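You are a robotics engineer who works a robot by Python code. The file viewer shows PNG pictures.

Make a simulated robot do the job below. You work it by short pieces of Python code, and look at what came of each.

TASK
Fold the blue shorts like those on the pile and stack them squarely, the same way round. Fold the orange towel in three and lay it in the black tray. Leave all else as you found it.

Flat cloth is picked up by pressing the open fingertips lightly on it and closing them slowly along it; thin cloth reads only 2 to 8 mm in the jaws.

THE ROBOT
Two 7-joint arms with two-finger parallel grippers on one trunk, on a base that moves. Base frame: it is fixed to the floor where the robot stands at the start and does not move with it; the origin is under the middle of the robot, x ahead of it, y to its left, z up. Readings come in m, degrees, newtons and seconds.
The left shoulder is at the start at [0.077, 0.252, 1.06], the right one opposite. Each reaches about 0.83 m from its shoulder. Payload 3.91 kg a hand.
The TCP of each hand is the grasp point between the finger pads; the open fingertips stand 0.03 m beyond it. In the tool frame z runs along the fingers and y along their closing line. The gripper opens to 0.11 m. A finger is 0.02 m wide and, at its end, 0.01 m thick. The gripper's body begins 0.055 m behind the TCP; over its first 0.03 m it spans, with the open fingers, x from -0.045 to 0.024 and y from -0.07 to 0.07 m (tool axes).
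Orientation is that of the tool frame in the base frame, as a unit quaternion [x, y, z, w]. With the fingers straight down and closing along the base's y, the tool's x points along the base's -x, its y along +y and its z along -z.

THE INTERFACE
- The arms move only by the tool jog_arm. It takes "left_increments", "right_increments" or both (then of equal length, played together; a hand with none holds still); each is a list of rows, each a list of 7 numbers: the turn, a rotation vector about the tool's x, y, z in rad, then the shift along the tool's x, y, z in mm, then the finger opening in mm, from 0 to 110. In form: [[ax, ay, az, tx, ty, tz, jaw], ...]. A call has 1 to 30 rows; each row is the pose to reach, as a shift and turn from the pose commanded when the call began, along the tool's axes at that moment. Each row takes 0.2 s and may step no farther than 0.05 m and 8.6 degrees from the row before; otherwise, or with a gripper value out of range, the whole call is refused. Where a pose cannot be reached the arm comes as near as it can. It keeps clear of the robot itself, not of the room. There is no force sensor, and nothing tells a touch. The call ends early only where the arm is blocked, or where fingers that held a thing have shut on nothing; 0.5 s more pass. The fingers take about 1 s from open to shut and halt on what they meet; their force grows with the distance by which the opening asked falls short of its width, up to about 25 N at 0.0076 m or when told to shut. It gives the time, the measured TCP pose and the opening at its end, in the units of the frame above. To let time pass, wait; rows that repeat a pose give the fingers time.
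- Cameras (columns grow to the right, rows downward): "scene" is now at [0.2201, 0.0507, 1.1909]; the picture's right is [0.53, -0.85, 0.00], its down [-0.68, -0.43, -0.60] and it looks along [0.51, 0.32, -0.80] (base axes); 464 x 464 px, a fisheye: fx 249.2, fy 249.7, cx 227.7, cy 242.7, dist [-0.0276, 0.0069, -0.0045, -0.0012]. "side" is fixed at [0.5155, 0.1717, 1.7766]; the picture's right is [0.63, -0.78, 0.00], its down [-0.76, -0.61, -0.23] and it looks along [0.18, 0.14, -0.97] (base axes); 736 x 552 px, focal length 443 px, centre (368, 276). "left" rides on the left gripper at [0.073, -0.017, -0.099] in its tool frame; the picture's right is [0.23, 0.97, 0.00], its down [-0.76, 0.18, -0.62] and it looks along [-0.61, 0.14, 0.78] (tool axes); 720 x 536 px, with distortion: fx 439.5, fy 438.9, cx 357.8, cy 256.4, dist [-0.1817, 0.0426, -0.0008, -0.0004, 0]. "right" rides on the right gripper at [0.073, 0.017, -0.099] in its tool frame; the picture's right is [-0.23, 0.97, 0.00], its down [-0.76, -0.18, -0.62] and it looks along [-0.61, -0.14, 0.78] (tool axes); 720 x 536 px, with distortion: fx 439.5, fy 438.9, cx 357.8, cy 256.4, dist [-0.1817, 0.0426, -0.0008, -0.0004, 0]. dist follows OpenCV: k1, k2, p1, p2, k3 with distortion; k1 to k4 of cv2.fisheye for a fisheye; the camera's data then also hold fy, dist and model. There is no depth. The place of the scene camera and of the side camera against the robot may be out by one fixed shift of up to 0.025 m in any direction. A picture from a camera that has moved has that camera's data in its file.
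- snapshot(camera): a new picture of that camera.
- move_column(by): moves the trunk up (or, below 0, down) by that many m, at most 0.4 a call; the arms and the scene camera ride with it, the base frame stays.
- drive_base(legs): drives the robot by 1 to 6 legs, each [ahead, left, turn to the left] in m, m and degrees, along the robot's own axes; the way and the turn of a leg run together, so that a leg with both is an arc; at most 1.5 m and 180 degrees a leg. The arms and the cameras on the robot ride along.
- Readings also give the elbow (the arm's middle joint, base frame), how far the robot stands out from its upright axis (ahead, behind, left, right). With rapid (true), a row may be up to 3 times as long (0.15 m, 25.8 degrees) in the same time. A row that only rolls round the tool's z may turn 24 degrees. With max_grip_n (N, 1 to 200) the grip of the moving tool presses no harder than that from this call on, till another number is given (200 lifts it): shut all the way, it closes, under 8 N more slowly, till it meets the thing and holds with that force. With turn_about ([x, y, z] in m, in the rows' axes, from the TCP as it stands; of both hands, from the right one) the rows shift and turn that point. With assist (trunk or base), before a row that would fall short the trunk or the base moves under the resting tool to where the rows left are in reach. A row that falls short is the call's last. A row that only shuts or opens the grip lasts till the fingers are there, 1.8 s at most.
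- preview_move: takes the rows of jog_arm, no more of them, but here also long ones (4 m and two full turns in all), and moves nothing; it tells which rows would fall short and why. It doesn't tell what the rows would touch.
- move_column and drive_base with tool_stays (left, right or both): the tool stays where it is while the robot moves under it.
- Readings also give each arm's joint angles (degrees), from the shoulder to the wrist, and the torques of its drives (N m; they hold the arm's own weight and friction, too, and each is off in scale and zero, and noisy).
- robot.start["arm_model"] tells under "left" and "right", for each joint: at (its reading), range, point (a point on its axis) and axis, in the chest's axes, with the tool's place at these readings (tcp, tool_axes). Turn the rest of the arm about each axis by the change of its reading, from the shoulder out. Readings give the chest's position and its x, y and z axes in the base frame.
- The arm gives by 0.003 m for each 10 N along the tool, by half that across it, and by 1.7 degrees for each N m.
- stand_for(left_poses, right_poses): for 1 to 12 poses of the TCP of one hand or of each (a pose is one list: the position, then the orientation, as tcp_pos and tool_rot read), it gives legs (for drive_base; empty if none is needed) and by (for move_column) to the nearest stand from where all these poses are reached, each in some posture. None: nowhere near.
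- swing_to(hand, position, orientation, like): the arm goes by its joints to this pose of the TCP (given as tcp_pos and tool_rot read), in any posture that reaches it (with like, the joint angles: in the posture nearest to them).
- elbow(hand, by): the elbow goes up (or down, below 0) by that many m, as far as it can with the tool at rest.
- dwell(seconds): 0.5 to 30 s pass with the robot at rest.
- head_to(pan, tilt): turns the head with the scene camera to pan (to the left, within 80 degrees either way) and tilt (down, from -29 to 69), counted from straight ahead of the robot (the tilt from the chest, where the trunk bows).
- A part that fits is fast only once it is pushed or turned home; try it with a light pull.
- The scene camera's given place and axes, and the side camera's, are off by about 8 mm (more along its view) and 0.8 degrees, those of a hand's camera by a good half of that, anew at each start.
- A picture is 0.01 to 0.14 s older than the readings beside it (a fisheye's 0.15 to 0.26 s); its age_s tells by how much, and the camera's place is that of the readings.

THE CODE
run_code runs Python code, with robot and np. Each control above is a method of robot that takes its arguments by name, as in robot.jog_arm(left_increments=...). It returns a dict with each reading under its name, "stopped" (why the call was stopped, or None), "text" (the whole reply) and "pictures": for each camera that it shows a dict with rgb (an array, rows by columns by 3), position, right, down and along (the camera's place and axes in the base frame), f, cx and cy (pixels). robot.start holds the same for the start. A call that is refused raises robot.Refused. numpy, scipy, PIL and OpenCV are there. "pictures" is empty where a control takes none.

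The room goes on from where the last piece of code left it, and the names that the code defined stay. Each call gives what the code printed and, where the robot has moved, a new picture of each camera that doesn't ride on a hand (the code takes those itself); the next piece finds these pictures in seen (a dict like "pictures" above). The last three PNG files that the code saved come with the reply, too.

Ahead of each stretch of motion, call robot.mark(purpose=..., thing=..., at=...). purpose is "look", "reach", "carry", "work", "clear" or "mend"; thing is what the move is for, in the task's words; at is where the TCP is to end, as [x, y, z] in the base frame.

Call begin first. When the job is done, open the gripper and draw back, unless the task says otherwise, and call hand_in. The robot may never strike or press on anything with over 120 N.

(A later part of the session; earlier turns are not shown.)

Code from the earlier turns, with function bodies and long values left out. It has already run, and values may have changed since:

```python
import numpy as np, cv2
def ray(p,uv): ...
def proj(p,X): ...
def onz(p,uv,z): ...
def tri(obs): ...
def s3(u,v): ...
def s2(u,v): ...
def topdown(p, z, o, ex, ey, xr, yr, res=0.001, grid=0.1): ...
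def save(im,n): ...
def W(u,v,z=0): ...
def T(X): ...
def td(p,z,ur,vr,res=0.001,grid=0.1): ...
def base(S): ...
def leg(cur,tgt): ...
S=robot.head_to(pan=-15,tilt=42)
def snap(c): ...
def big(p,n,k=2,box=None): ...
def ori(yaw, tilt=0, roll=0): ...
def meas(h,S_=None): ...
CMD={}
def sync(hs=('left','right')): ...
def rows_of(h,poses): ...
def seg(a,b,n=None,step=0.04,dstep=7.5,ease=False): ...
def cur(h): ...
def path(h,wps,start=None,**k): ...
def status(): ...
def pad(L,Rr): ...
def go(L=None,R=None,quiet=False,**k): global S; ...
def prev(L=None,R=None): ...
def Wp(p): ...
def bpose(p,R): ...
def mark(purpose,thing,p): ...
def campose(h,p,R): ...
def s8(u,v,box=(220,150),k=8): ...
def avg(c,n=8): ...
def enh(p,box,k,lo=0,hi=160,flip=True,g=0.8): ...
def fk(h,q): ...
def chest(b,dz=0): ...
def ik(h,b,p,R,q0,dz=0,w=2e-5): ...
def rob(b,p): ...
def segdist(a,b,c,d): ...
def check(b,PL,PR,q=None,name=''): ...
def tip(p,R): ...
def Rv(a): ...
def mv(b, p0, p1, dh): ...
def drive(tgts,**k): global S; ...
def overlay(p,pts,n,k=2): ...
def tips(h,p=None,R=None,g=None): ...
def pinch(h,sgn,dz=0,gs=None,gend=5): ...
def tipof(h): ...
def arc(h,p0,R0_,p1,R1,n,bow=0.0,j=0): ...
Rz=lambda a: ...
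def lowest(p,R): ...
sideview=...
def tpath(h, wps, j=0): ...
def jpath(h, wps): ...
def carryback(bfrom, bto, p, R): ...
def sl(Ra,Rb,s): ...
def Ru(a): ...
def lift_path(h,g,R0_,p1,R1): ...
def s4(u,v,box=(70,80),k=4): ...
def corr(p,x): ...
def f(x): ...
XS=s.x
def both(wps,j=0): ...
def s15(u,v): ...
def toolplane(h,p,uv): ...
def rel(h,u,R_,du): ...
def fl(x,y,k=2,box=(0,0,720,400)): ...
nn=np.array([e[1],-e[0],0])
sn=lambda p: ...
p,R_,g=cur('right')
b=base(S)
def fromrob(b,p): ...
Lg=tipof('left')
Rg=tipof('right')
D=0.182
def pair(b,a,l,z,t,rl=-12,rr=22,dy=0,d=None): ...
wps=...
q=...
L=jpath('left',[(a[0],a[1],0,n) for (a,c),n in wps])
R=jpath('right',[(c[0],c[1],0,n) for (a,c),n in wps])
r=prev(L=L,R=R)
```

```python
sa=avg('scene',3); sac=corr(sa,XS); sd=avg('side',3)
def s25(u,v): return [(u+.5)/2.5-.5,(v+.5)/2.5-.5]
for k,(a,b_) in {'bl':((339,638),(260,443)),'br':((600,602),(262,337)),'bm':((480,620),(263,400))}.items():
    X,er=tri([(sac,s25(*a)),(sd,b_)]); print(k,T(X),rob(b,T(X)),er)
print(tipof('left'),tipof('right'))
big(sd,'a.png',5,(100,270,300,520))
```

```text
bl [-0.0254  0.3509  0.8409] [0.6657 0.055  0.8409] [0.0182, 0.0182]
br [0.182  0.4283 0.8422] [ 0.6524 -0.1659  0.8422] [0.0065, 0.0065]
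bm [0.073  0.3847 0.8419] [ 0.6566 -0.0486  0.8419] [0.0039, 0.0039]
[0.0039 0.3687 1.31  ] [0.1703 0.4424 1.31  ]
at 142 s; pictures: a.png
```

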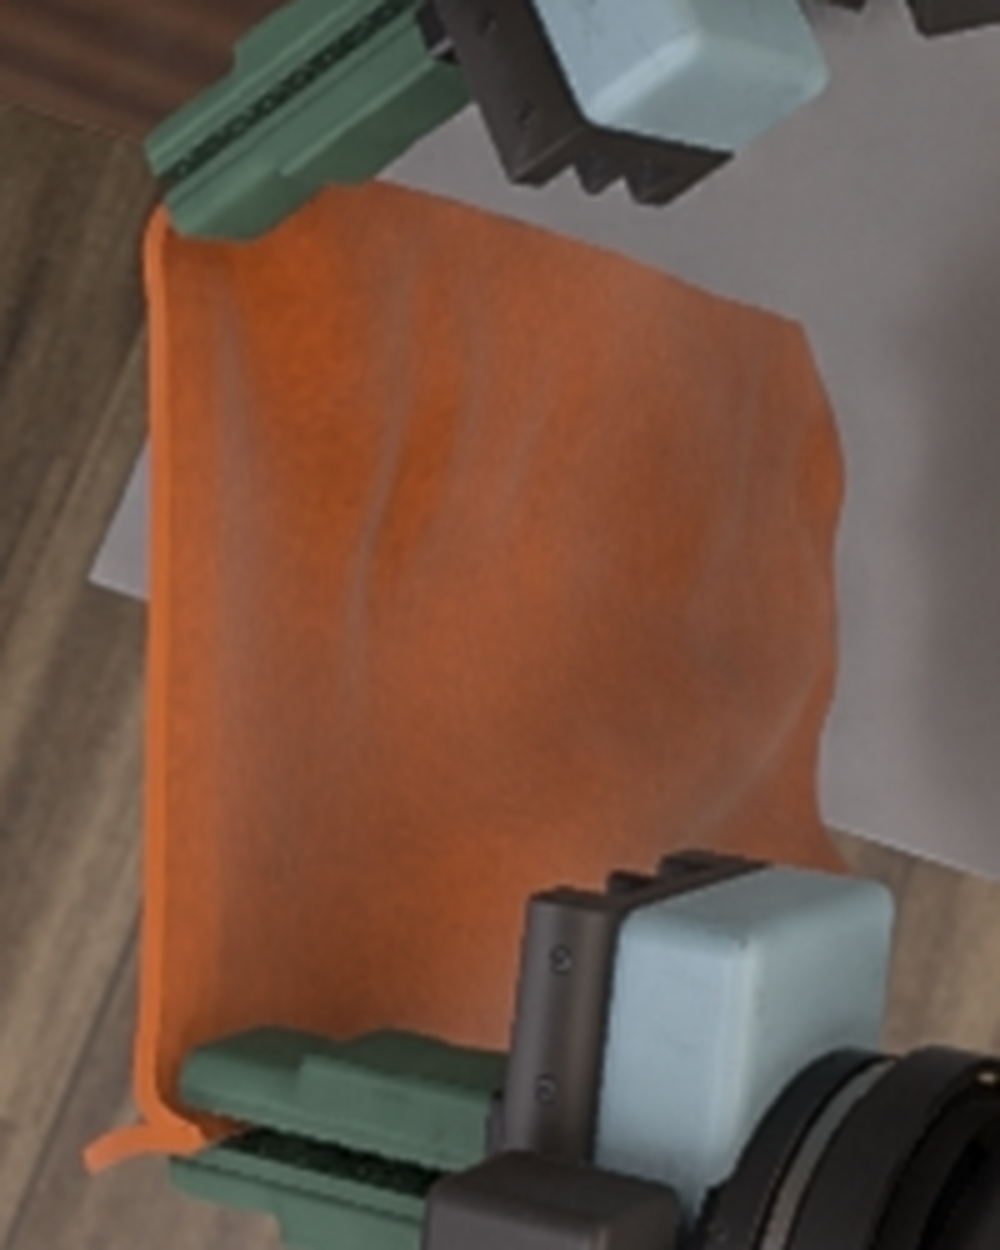

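```python
def sweep(b,tgts,pts):
    out=[]
    for t in tgts:
        lg=leg(b,t)
        for s_ in np.linspace(0,1,21)[1:]:
            th=np.radians(lg[2])*s_; k=1 if abs(th)<1e-9 else np.sin(th/2)/(th/2)
            d=Rz(b[2]+np.degrees(th/2))@np.array([lg[0],lg[1],0])*s_*k
            bb=np.array([b[0]+d[0],b[1]+d[1],b[2]+np.degrees(th)])
            out.append([fromrob(bb,p) for p in pts])
        b=np.array(t,float)
    return np.array(out)
b=base(S); tg=[[0.30,-0.33,92],[0.74,-0.31,90],[0.82,-0.215,90]]
X=sweep(b,tg,[[0.68,l,0] for l in(-0.18,-0.05,0.08)]+[[-0.31,-0.25,0],[-0.31,0.25,0]])
tw=X[:,:3].reshape(-1,3); dd=np.hypot(np.maximum(0,np.maximum(0.33-tw[:,0],tw[:,0]-0.55)),np.maximum(0,0.47-tw[:,1])); print('sign',dd.min(),'back v',X[:,3:,1].min())
if dd.min()>0.06:
    mark('carry','orange towel',fromrob(tg[-1],[0.65,-0.16,1.32]))
    drive(tg)
    print(tipof('left'),tipof('right'))
```

```text
sign 0.04816882203081453 back v -0.6485360305515449
at 142 s; pictures: none, as the robot has not moved
```

```python
tg=[[0.26,-0.355,94],[0.72,-0.32,90],[0.82,-0.215,90]]
X=sweep(b,tg,[[0.68,l,0] for l in(-0.18,-0.05,0.08)]+[[-0.31,-0.25,0],[-0.31,0.25,0]])
tw=X[:,:3].reshape(-1,3); dd=np.hypot(np.maximum(0,np.maximum(0.33-tw[:,0],tw[:,0]-0.55)),np.maximum(0,0.47-tw[:,1])); print('sign',dd.min(),'back v',X[:,3:,1].min())
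if dd.min()>0.06:
    mark('carry','orange towel',fromrob(tg[-1],[0.65,-0.16,1.32]))
    drive(tg)
    print(tipof('left'),tipof('right'))
```

```text
sign 0.073231540197054 back v -0.6816839740165768
t 149.3 stopped None base [ 0.822  -0.2111 90.7   ] trunk [-0.324, 0.19]
left [0.7875 0.4309 1.3194] err [0. 0. 0.] 0.0 gap 0.0042 q [153.6, 15.7, -77.0, 76.8, 60.1, -72.7, 58.1] elb [0.5025 0.1396 1.238 ]
right [0.9875 0.4334 1.319 ] err [0. 0. 0.] 0.0 gap 0.0034 q [145.1, 37.1, -65.5, 85.1, -107.9, 66.0, -142.1] elb [1.2471 0.1238 1.182 ]
[0.7935 0.4585 1.3093] [0.9761 0.4594 1.3093]
at 149 s; pictures: scene, side
```

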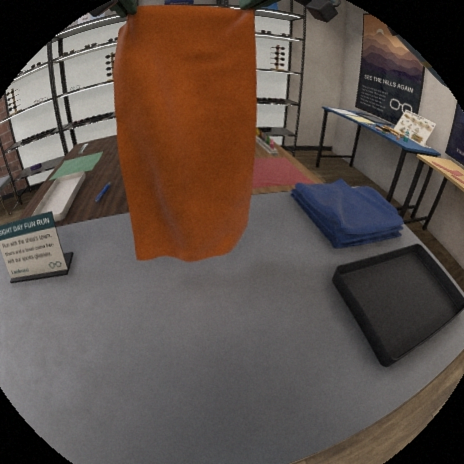

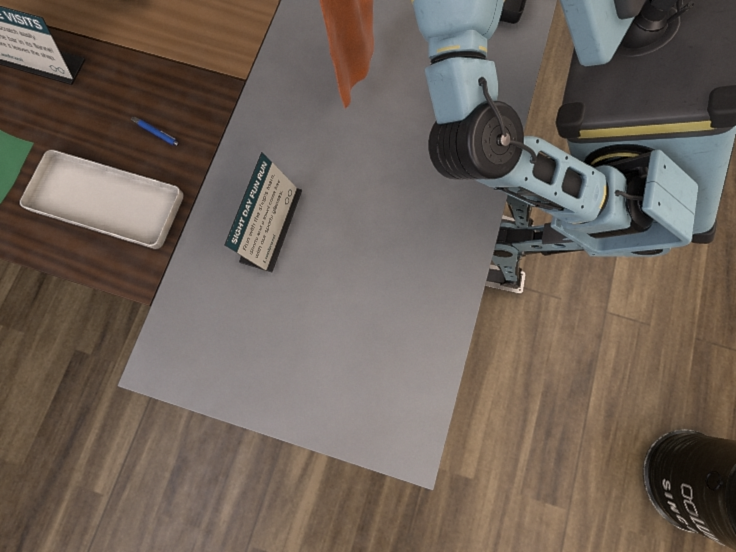

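```python
UC=0.884
def pair2(v,z,t,rl=-12,rr=22,d=0.183,uc=None):
    uc=uc or UC
    return (np.array([uc-d/2,v,z]),ori(90,t,rl)),(np.array([uc+d/2,v,z]),ori(90,t,rr))
def both2(wps,j=0):
    return jpath('left',[(a[0],a[1],j,n) for (a,c),n in wps]), jpath('right',[(c[0],c[1],j,n) for (a,c),n in wps])
L,R=both2([(pair2(0.53,1.292,70),4),(pair2(0.535,1.263,68),3),(pair2(0.475,1.25,62),3),(pair2(0.435,1.22,54),3),(pair2(0.35,1.12,33),5),(pair2(0.275,1.04,16),5),(pair2(0.235,0.995,8),3)])
r=prev(L=L,R=R)
if 'every row' in r['text']:
    mark('work','orange towel',R[-1][0])
    go(L=L,R=R)
    sideview(z=0.8,ur=(0.6,1.15),vr=(0.0,0.7),res=0.0007)
    big(snap('left'),'a.png',1.2); big(snap('right'),'c.png',1.2)
```

```text
every row is in reach
t 157.6 stopped None base [ 0.8222 -0.2109 90.7   ] trunk [-0.324, 0.19]
left [0.7861 0.2304 1.0235] err [-0.2 -0.5 -0.6] 0.5 gap 0.0042 q [132.5, 24.7, -75.2, 111.3, 98.0, -91.9, 87.0] elb [0.4512 0.1709 1.125 ]
right [0.9868 0.2311 1.0224] err [ 0.1 -0.  -0.1] 0.4 gap 0.0034 q [127.4, 54.0, -70.0, 121.9, -74.7, 85.3, -110.1] elb [1.3216 0.0865 1.0912]
at 158 s; pictures: scene, side, b.png, a.png, c.png
```

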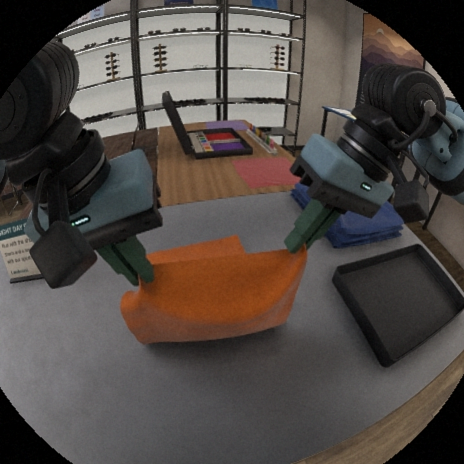

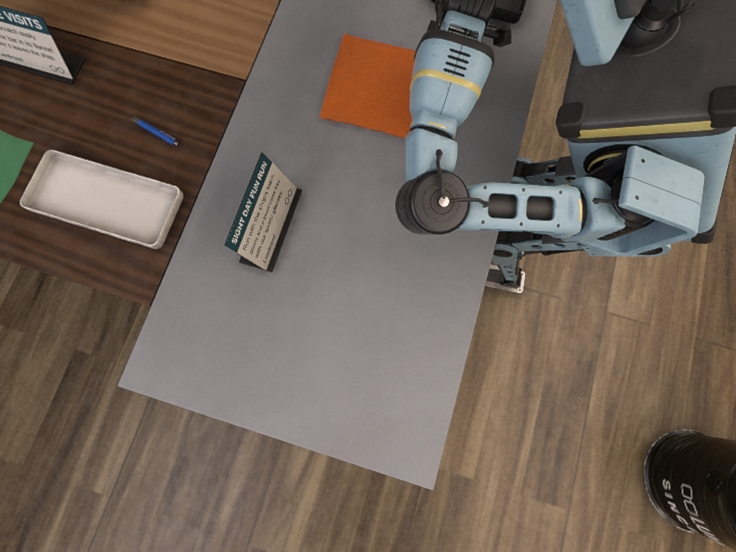

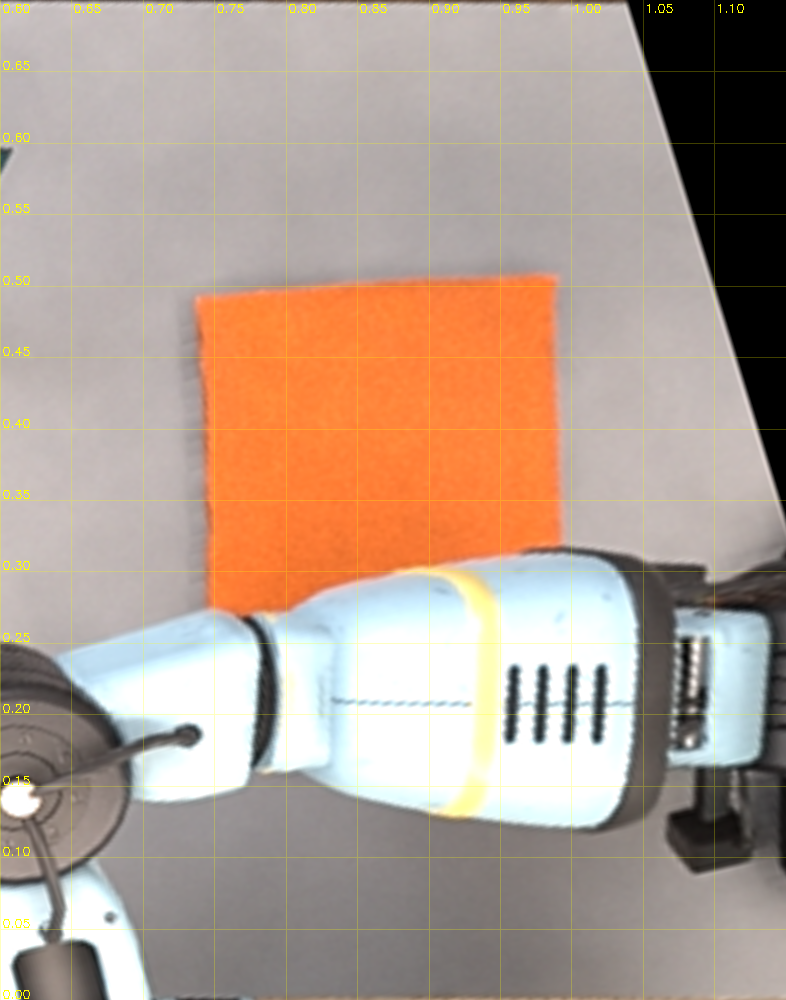

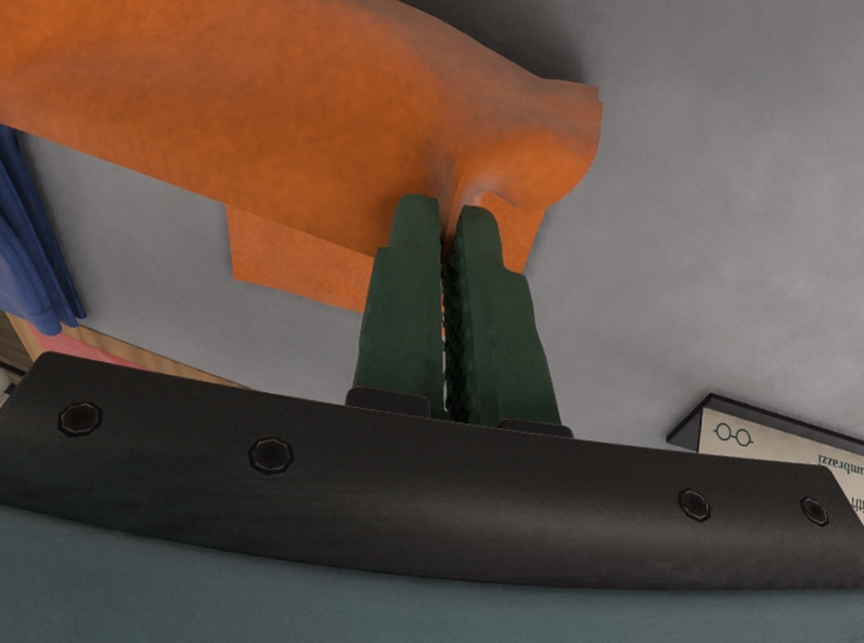

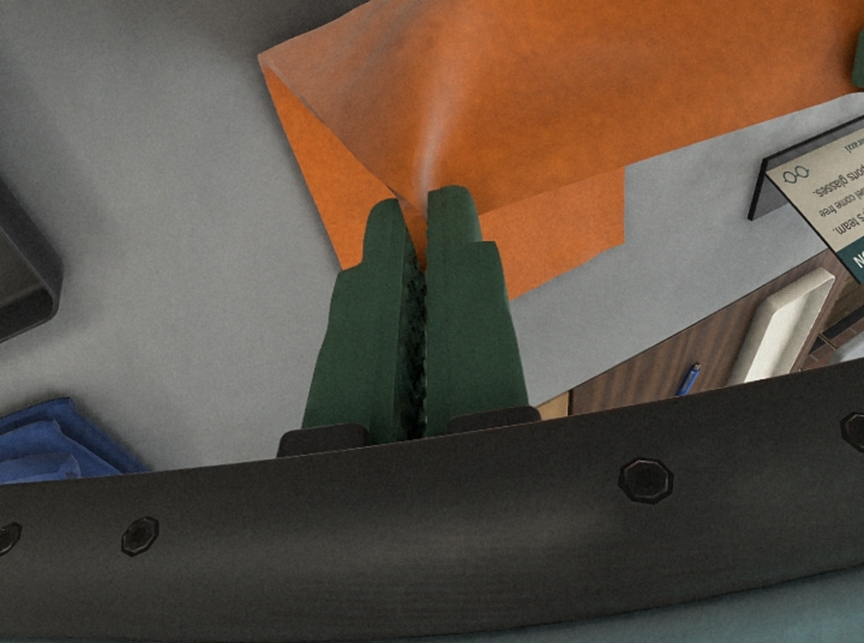

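```python
def pair3(v,z,t,rl,rr,dz=0):
    (a,Ra),(c,Rc)=pair2(v,z,t,rl,rr); return (a+[0,-0.004,0],Rz(2)@Ra),(c+[0,0.004,dz],Rz(2)@Rc)
L,R=both2([(pair3(0.213,0.958,3,-12,24),3),(pair3(0.222,0.918,0,-10,28),2),(pair3(0.262,0.868,0,-6,32),4),(pair3(0.298,0.832,0,-2,35,0.003),3),(pair3(0.316,0.812,0,0,35,0.006),3)])
r=prev(L=L,R=R)
if 'every row' in r['text']:
    mark('work','orange towel',R[-1][0])
    go(L=L,R=R)
    sideview(z=0.8,ur=(0.6,1.15),vr=(0.0,0.7),res=0.0007)
    sa=avg('scene',3); save(td(corr(sa,XS),0.803,(0.6,1.15),(0.0,0.7),0.0007,0.05),'a.png'); big(snap('left'),'c.png',1.2)
```

```text
every row is in reach
t 161.7 stopped None base [ 0.8222 -0.2109 90.7   ] trunk [-0.324, 0.19]
left [0.7922 0.3119 0.842 ] err [-0.3 -0.1 -0. ] 0.4 gap 0.0042 q [119.5, 15.0, -91.4, 88.3, 87.2, -87.5, 74.8] elb [0.507  0.1918 1.045 ]
right [0.9927 0.3213 0.8429] err [-0.   0.7  0.3] 0.2 gap 0.0034 q [104.6, 50.5, -76.7, 98.7, -75.1, 67.1, -140.1] elb [1.3078 0.0951 0.9978]
at 162 s; pictures: scene, side, b.png, a.png, c.png
```

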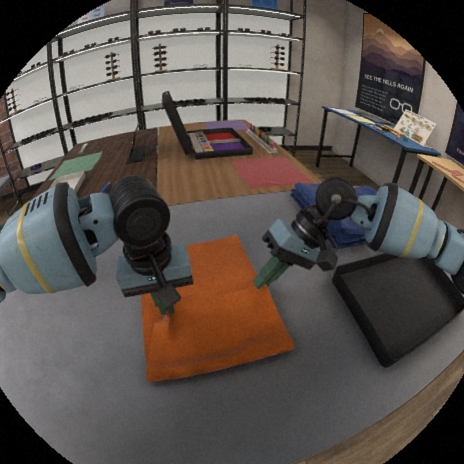

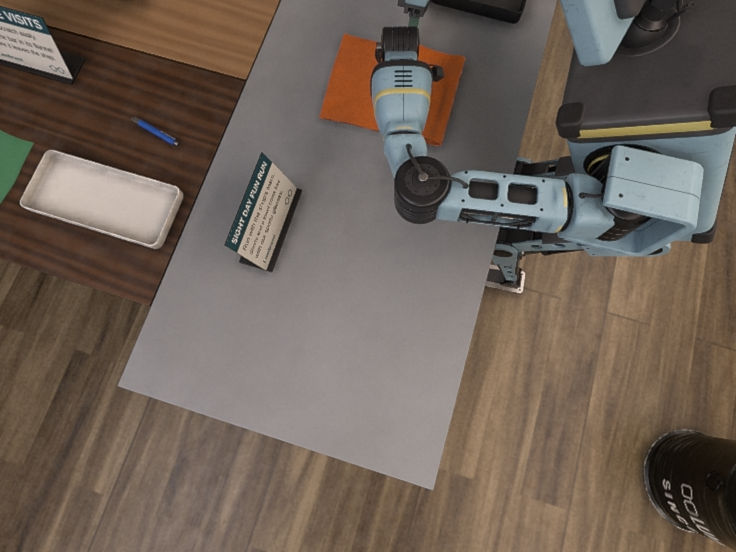

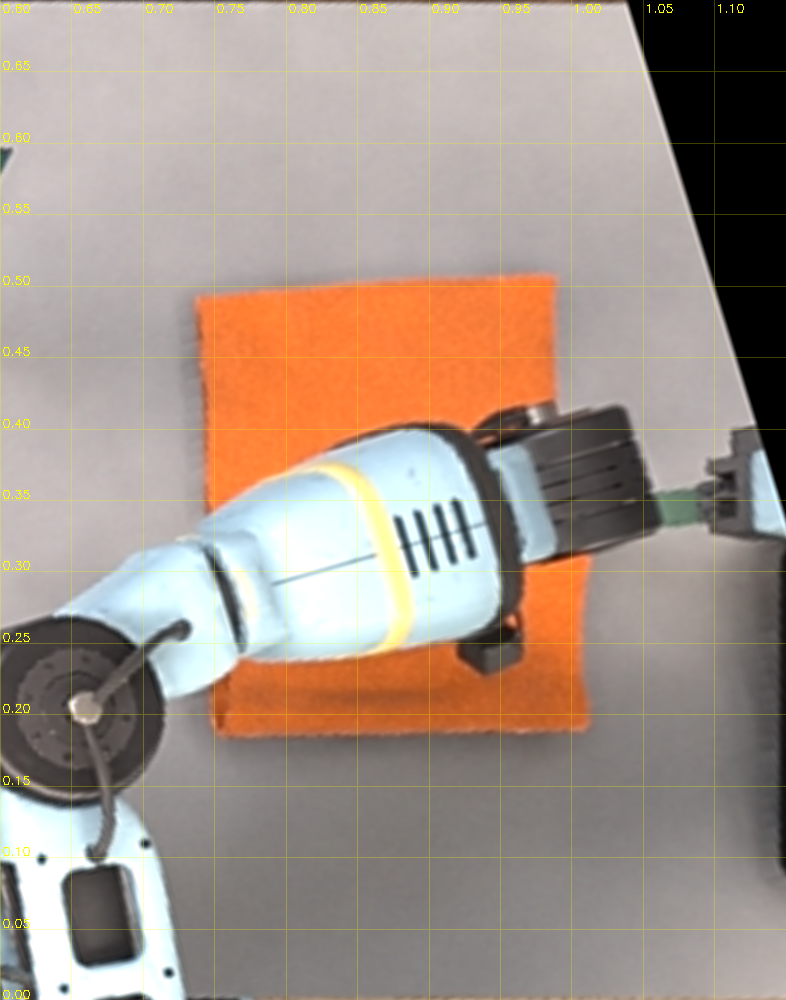

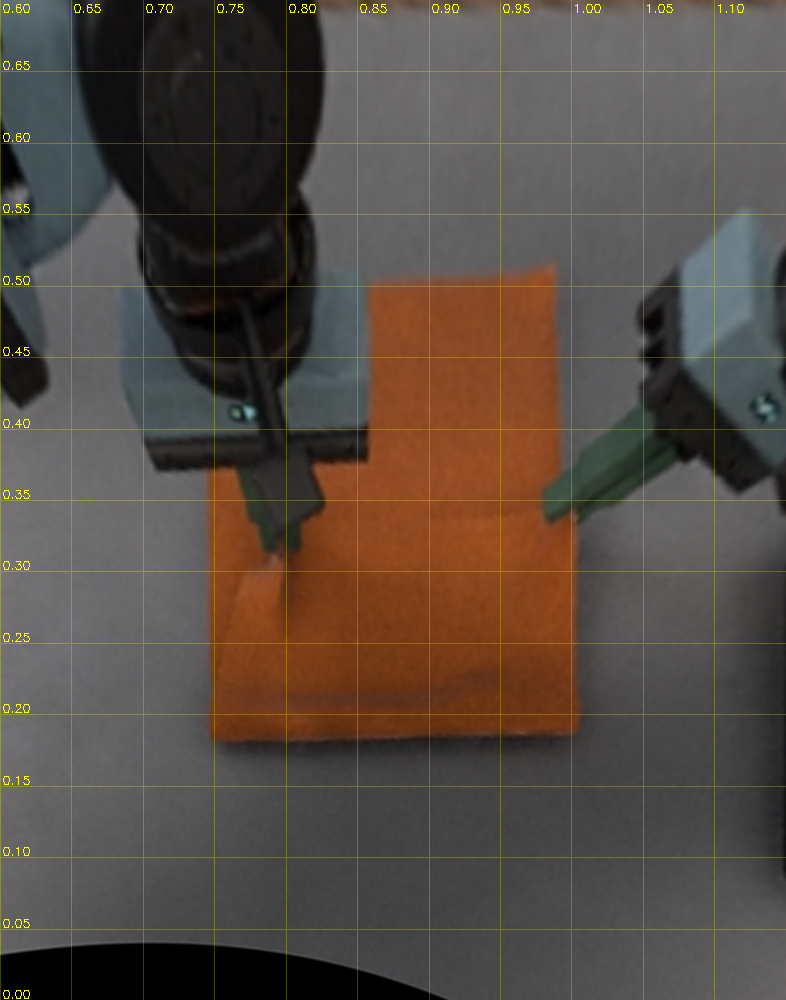

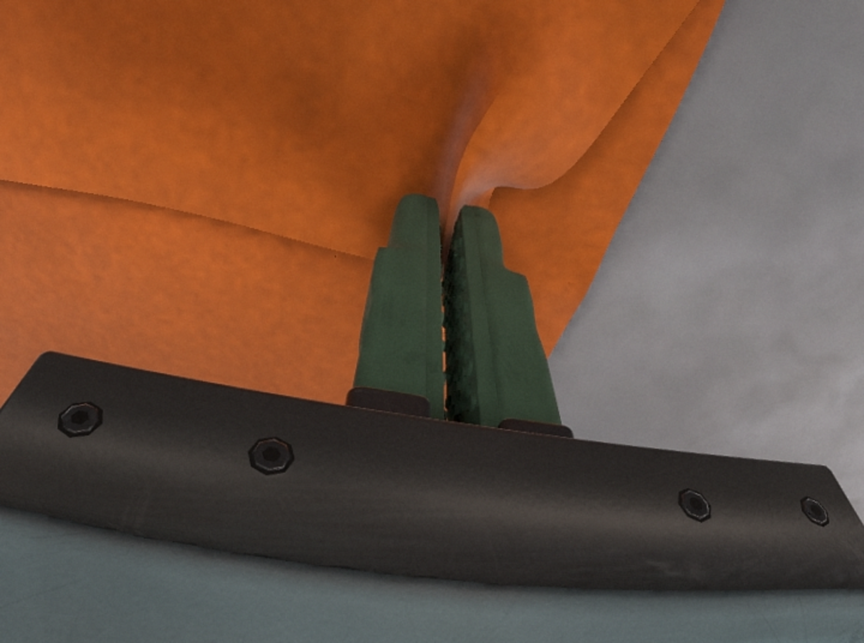

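```python
lt=tipof('left'); rt=tipof('right'); RLf=CMD['left'][1]; RRf=CMD['right'][1]
ex=Rz(2.5)@np.array([1.,0,0]); ey=Rz(2.5)@np.array([0,1.,0])
cl=np.array([0.735,0.492,0.8]); cr=np.array([0.987,0.506,0.8])
RL2=ori(92.5,13); RR2=ori(92.5,13)
Lp=cl+0.028*ex-0.009*ey; Rp=cr-0.028*ex-0.009*ey
l0=np.array([lt[0],lt[1],0.8025])
L=jpath('left',[(l0,RLf,0,2),(l0-0.006*ex,RLf,16,1),(l0-0.019*ex,RLf,42,3),(l0-0.02*ex+[0,0.005,0.035],RLf,42,2),(Lp+[0,0,0.04],RL2,36,6)])
R=jpath('right',[(rt,RRf,0,2),(rt+[0.002,0,0.002],RRf,18,2),(rt+[0.035,0,0.008],RRf,24,3),(rt+[0.04,0.02,0.04],sl(RRf,RR2,0.18),30,1),(Rp+[0,0,0.04],RR2,36,6)])
q=check(base(S),(tip(Lp,RL2),RL2),(tip(Rp,RR2),RR2),None,'far')
r=prev(L=L,R=R)
if 'every row' in r['text']:
    mark('clear','orange towel',R[7][0])
    go(L=L,R=R)
    pl2=snap('left');pr2=snap('right')
    Lp[2]=Rp[2]=0.8
    overlay(pl2,tips('left',tip(Lp,RL2),RL2,0.036),'a.png'); overlay(pr2,tips('right',tip(Rp,RR2),RR2,0.036),'b.png')
    sa=avg('scene',3); save(td(corr(sa,XS),0.803,(0.6,1.15),(0.1,0.6),0.0006,0.05),'c.png')
```

```text
far left err 0.000 [119.   4. -94.  49.  81. -76.  49.] sw 0.608 wrist [0.65 0.05 1.01] elb [0.41 0.25 1.04]
far right err 0.000 [ 119.   18.  -93.   58.  -99.   75. -140.] sw 0.590 wrist [ 0.66 -0.15  1.01] elb [ 0.4  -0.32  1.04]
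   arms apart 0.196
every row is in reach
t 165.3 stopped None base [ 0.8222 -0.2109 90.7   ] trunk [-0.324, 0.19]
left [0.7631 0.4771 0.8691] err [-0.5 -0.4 -0.1] 0.2 gap 0.0366 q [121.3, 4.6, -89.7, 50.5, 79.5, -81.0, 48.7] elb [0.5675 0.1976 1.0569]
right [0.9583 0.4895 0.8699] err [-1.4  0.4  0.7] 0.2 gap 0.0363 q [120.6, 17.4, -88.2, 58.0, -100.3, 80.1, -141.0] elb [1.1392 0.1953 1.054 ]
at 165 s; pictures: scene, side, a.png, b.png, c.png
```

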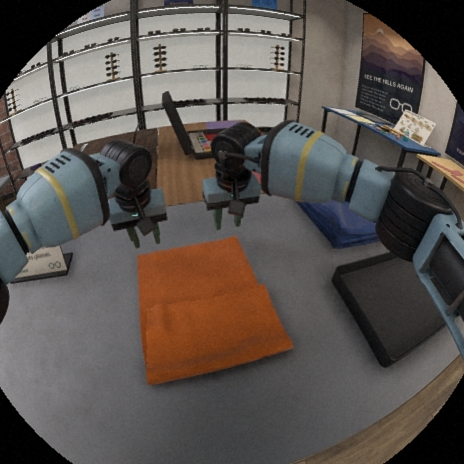

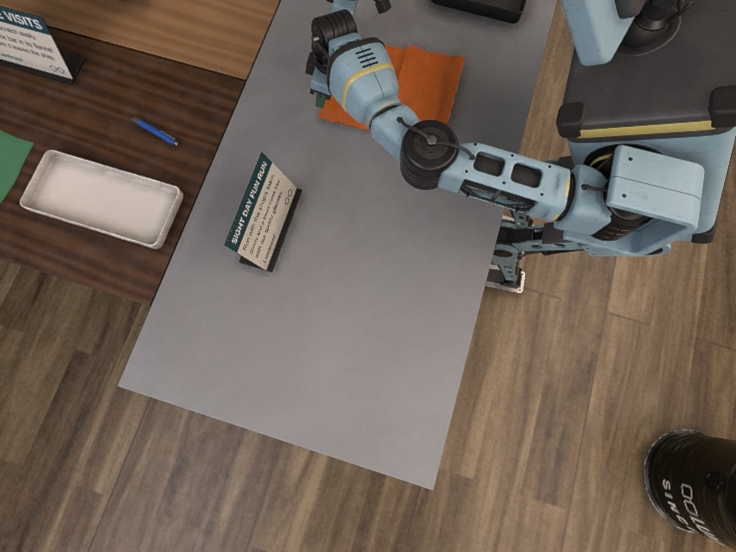

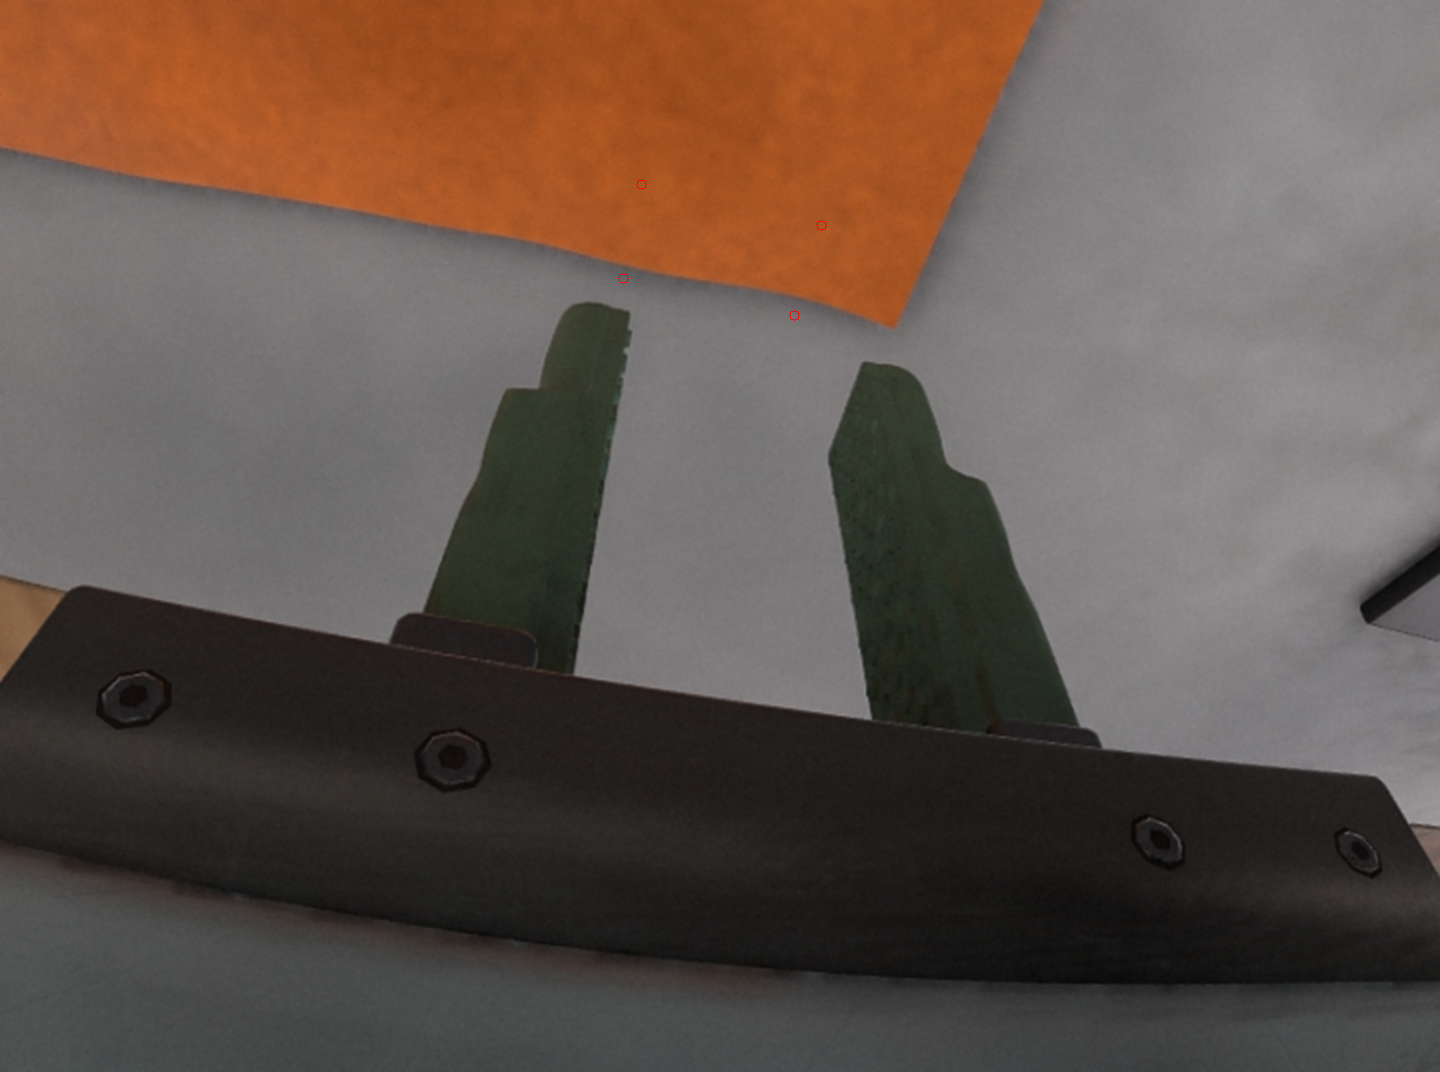

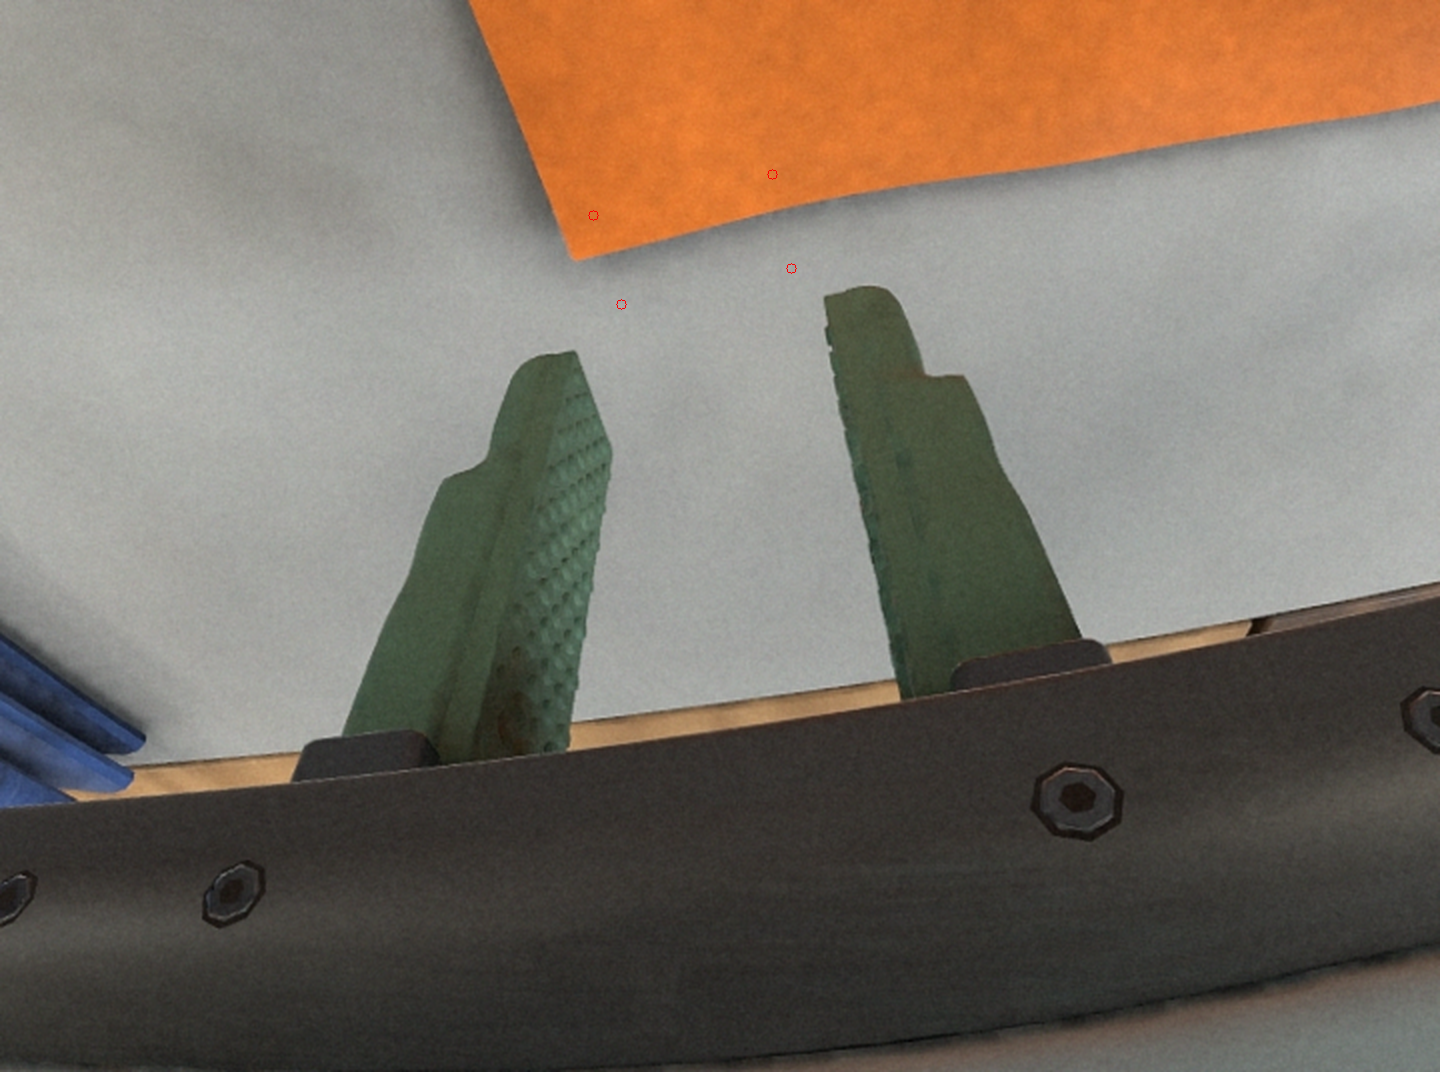

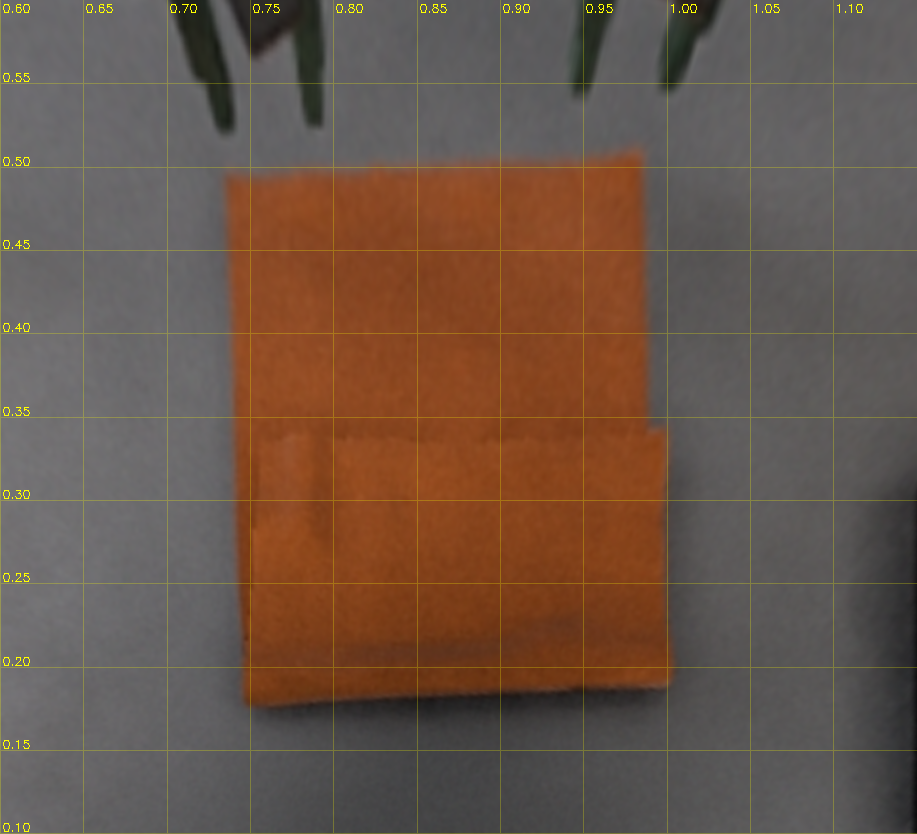

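```python
status()
print(T(onz(pl2,s2(895,328),0.801)), T(onz(pr2,s2(576,261),0.802)))
print(Lp,Rp,ex,ey)
```

```text
t 165.3 stopped None base [ 0.8222 -0.2109 90.7   ] trunk [-0.324, 0.19]
left [0.7631 0.4771 0.8691] err [-0.5 -0.4 -0.1] 0.2 gap 0.0366 q [121.3, 4.6, -89.7, 50.5, 79.5, -81.0, 48.7] elb [0.5675 0.1976 1.0569]
right [0.9583 0.4895 0.8699] err [-1.4  0.4  0.7] 0.2 gap 0.0363 q [120.6, 17.4, -88.2, 58.0, -100.3, 80.1, -141.0] elb [1.1392 0.1953 1.054 ]
[[0.7232 0.4906 0.801 ]] [[0.9832 0.4937 0.802 ]]
[0.7634 0.4842 0.8   ] [0.9594 0.4958 0.8   ] [0.999  0.0436 0.    ] [-0.0436  0.999   0.    ]
at 165 s; pictures: none, as the robot has not moved
```

```python
pl2=snap('left'); pr2=snap('right')
sda=sideview('a.png',0.803,(0.65,1.6),(0.0,0.7),0.001)
overlay(pl2,tips('left',tip([Lp[0]-0.007,Lp[1]-0.0035,0.80],RL2),RL2,0.036),'b.png')
overlay(pr2,tips('right',tip([Rp[0]-0.003,Rp[1]-0.010,0.80],RR2),RR2,0.036),'c.png')
```

```text
at 165 s; pictures: a.png, b.png, c.png
```

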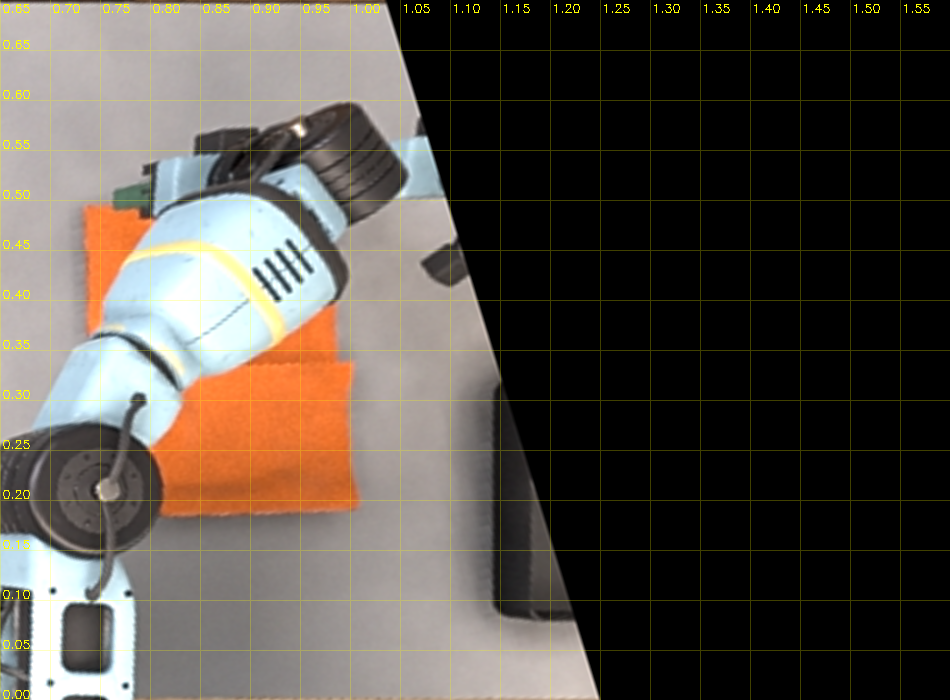

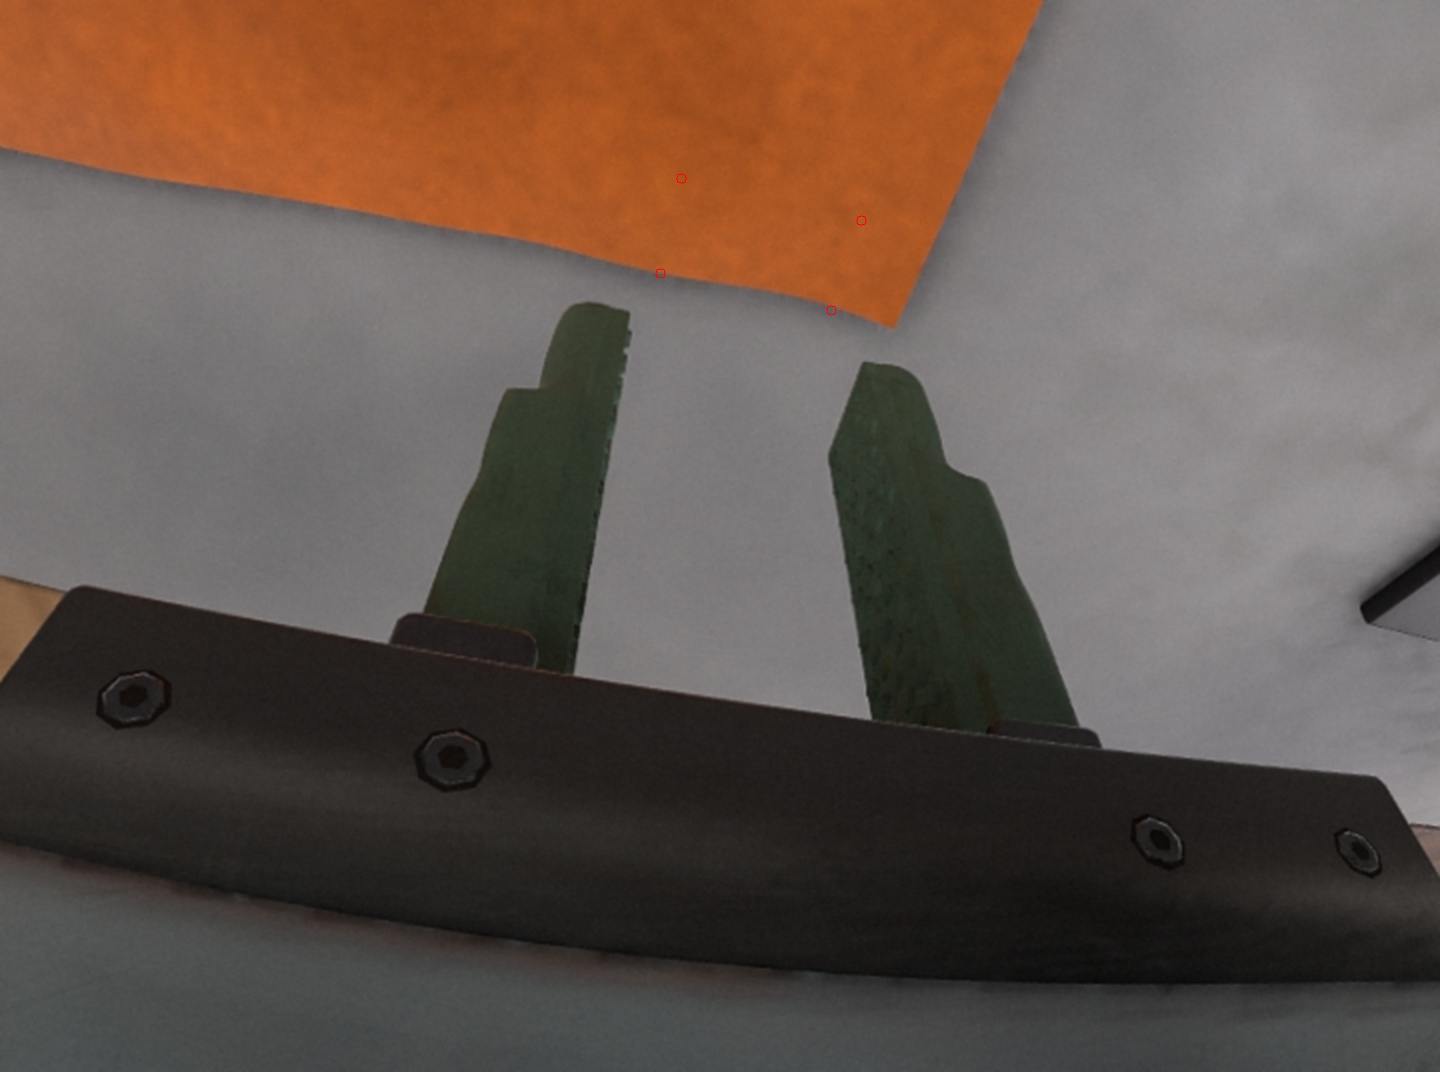

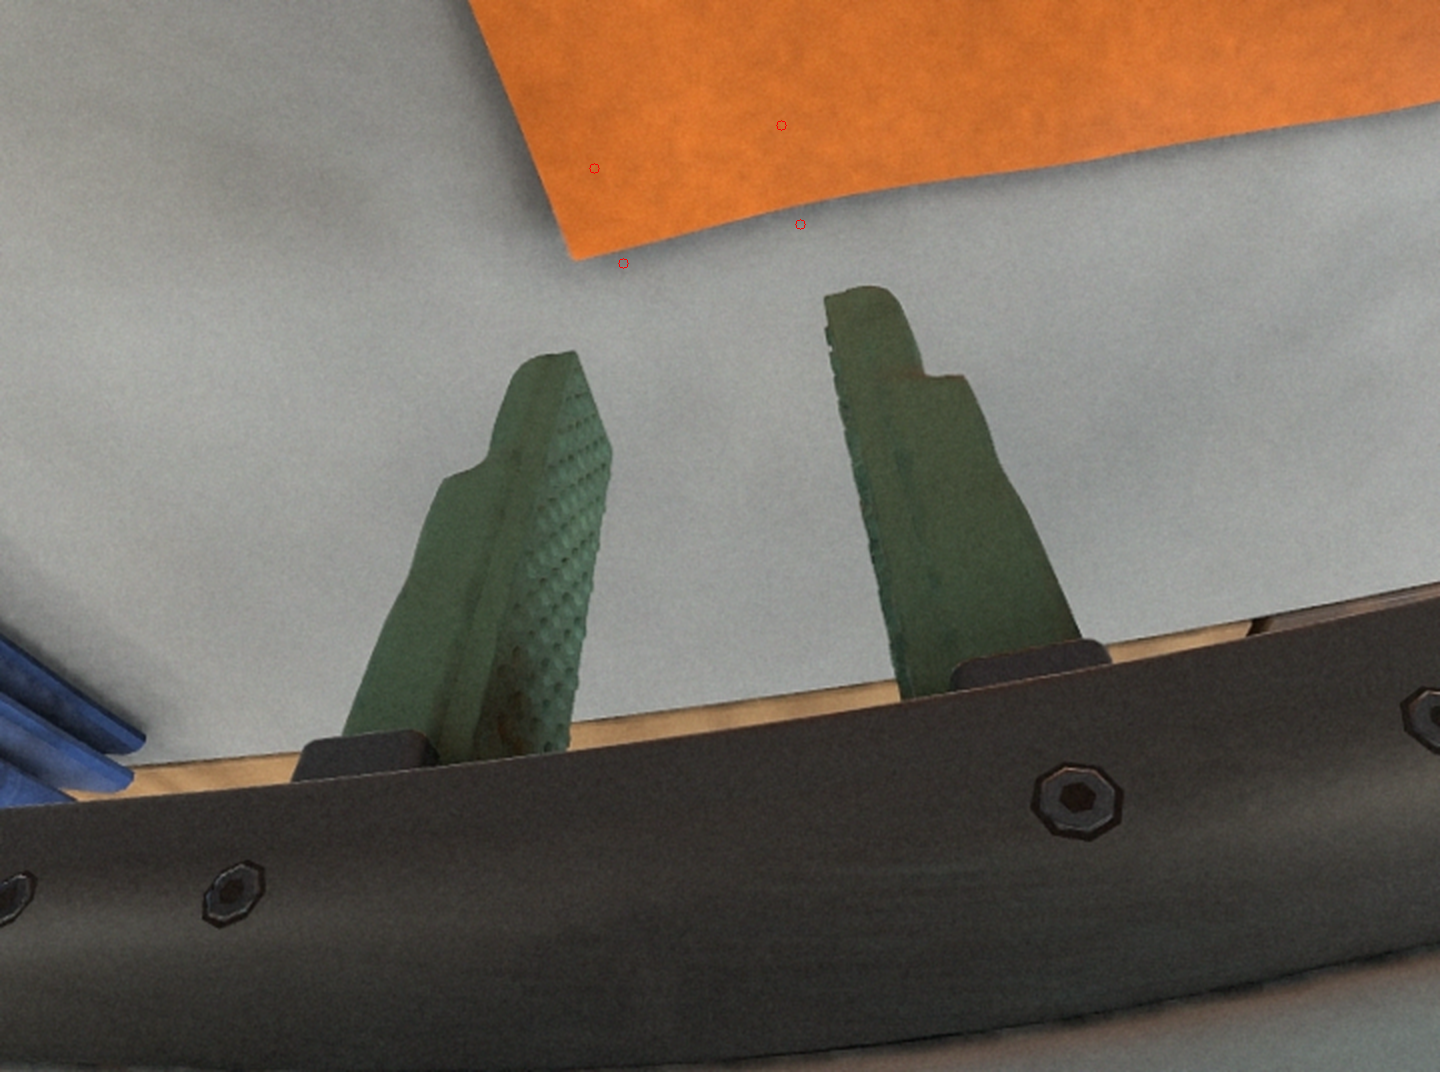

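```python
Lp=np.array([0.7535,0.4785,0.799]); Rp=np.array([0.9540,0.4820,0.799])
mark('reach','orange towel',tip(Lp,RL2))
L=jpath('left',[(Lp+[0,0,0.012],RL2,36,2),(Lp,RL2,36,2)]); R=jpath('right',[(Rp+[0,0,0.012],RR2,36,2),(Rp,RR2,36,2)])
go(L,R)
pl=snap('left'); pr=snap('right'); big(pl,'a.png',2); big(pr,'b.png',2)
```

```text
t 166.7 stopped None base [ 0.8222 -0.2109 90.7   ] trunk [-0.324, 0.19]
left [0.7539 0.4712 0.8315] err [ 0.1 -0.5  3.3] 0.2 gap 0.0338 q [119.0, 7.1, -92.7, 54.2, 79.1, -77.1, 50.7] elb [0.5524 0.197  1.0401]
right [0.9536 0.4754 0.8315] err [-0.7  0.2  3.3] 0.4 gap 0.0363 q [117.5, 19.1, -89.5, 62.8, -102.5, 77.0, -137.1] elb [1.1485 0.1917 1.034 ]
at 167 s; pictures: scene, side, a.png, b.png
```

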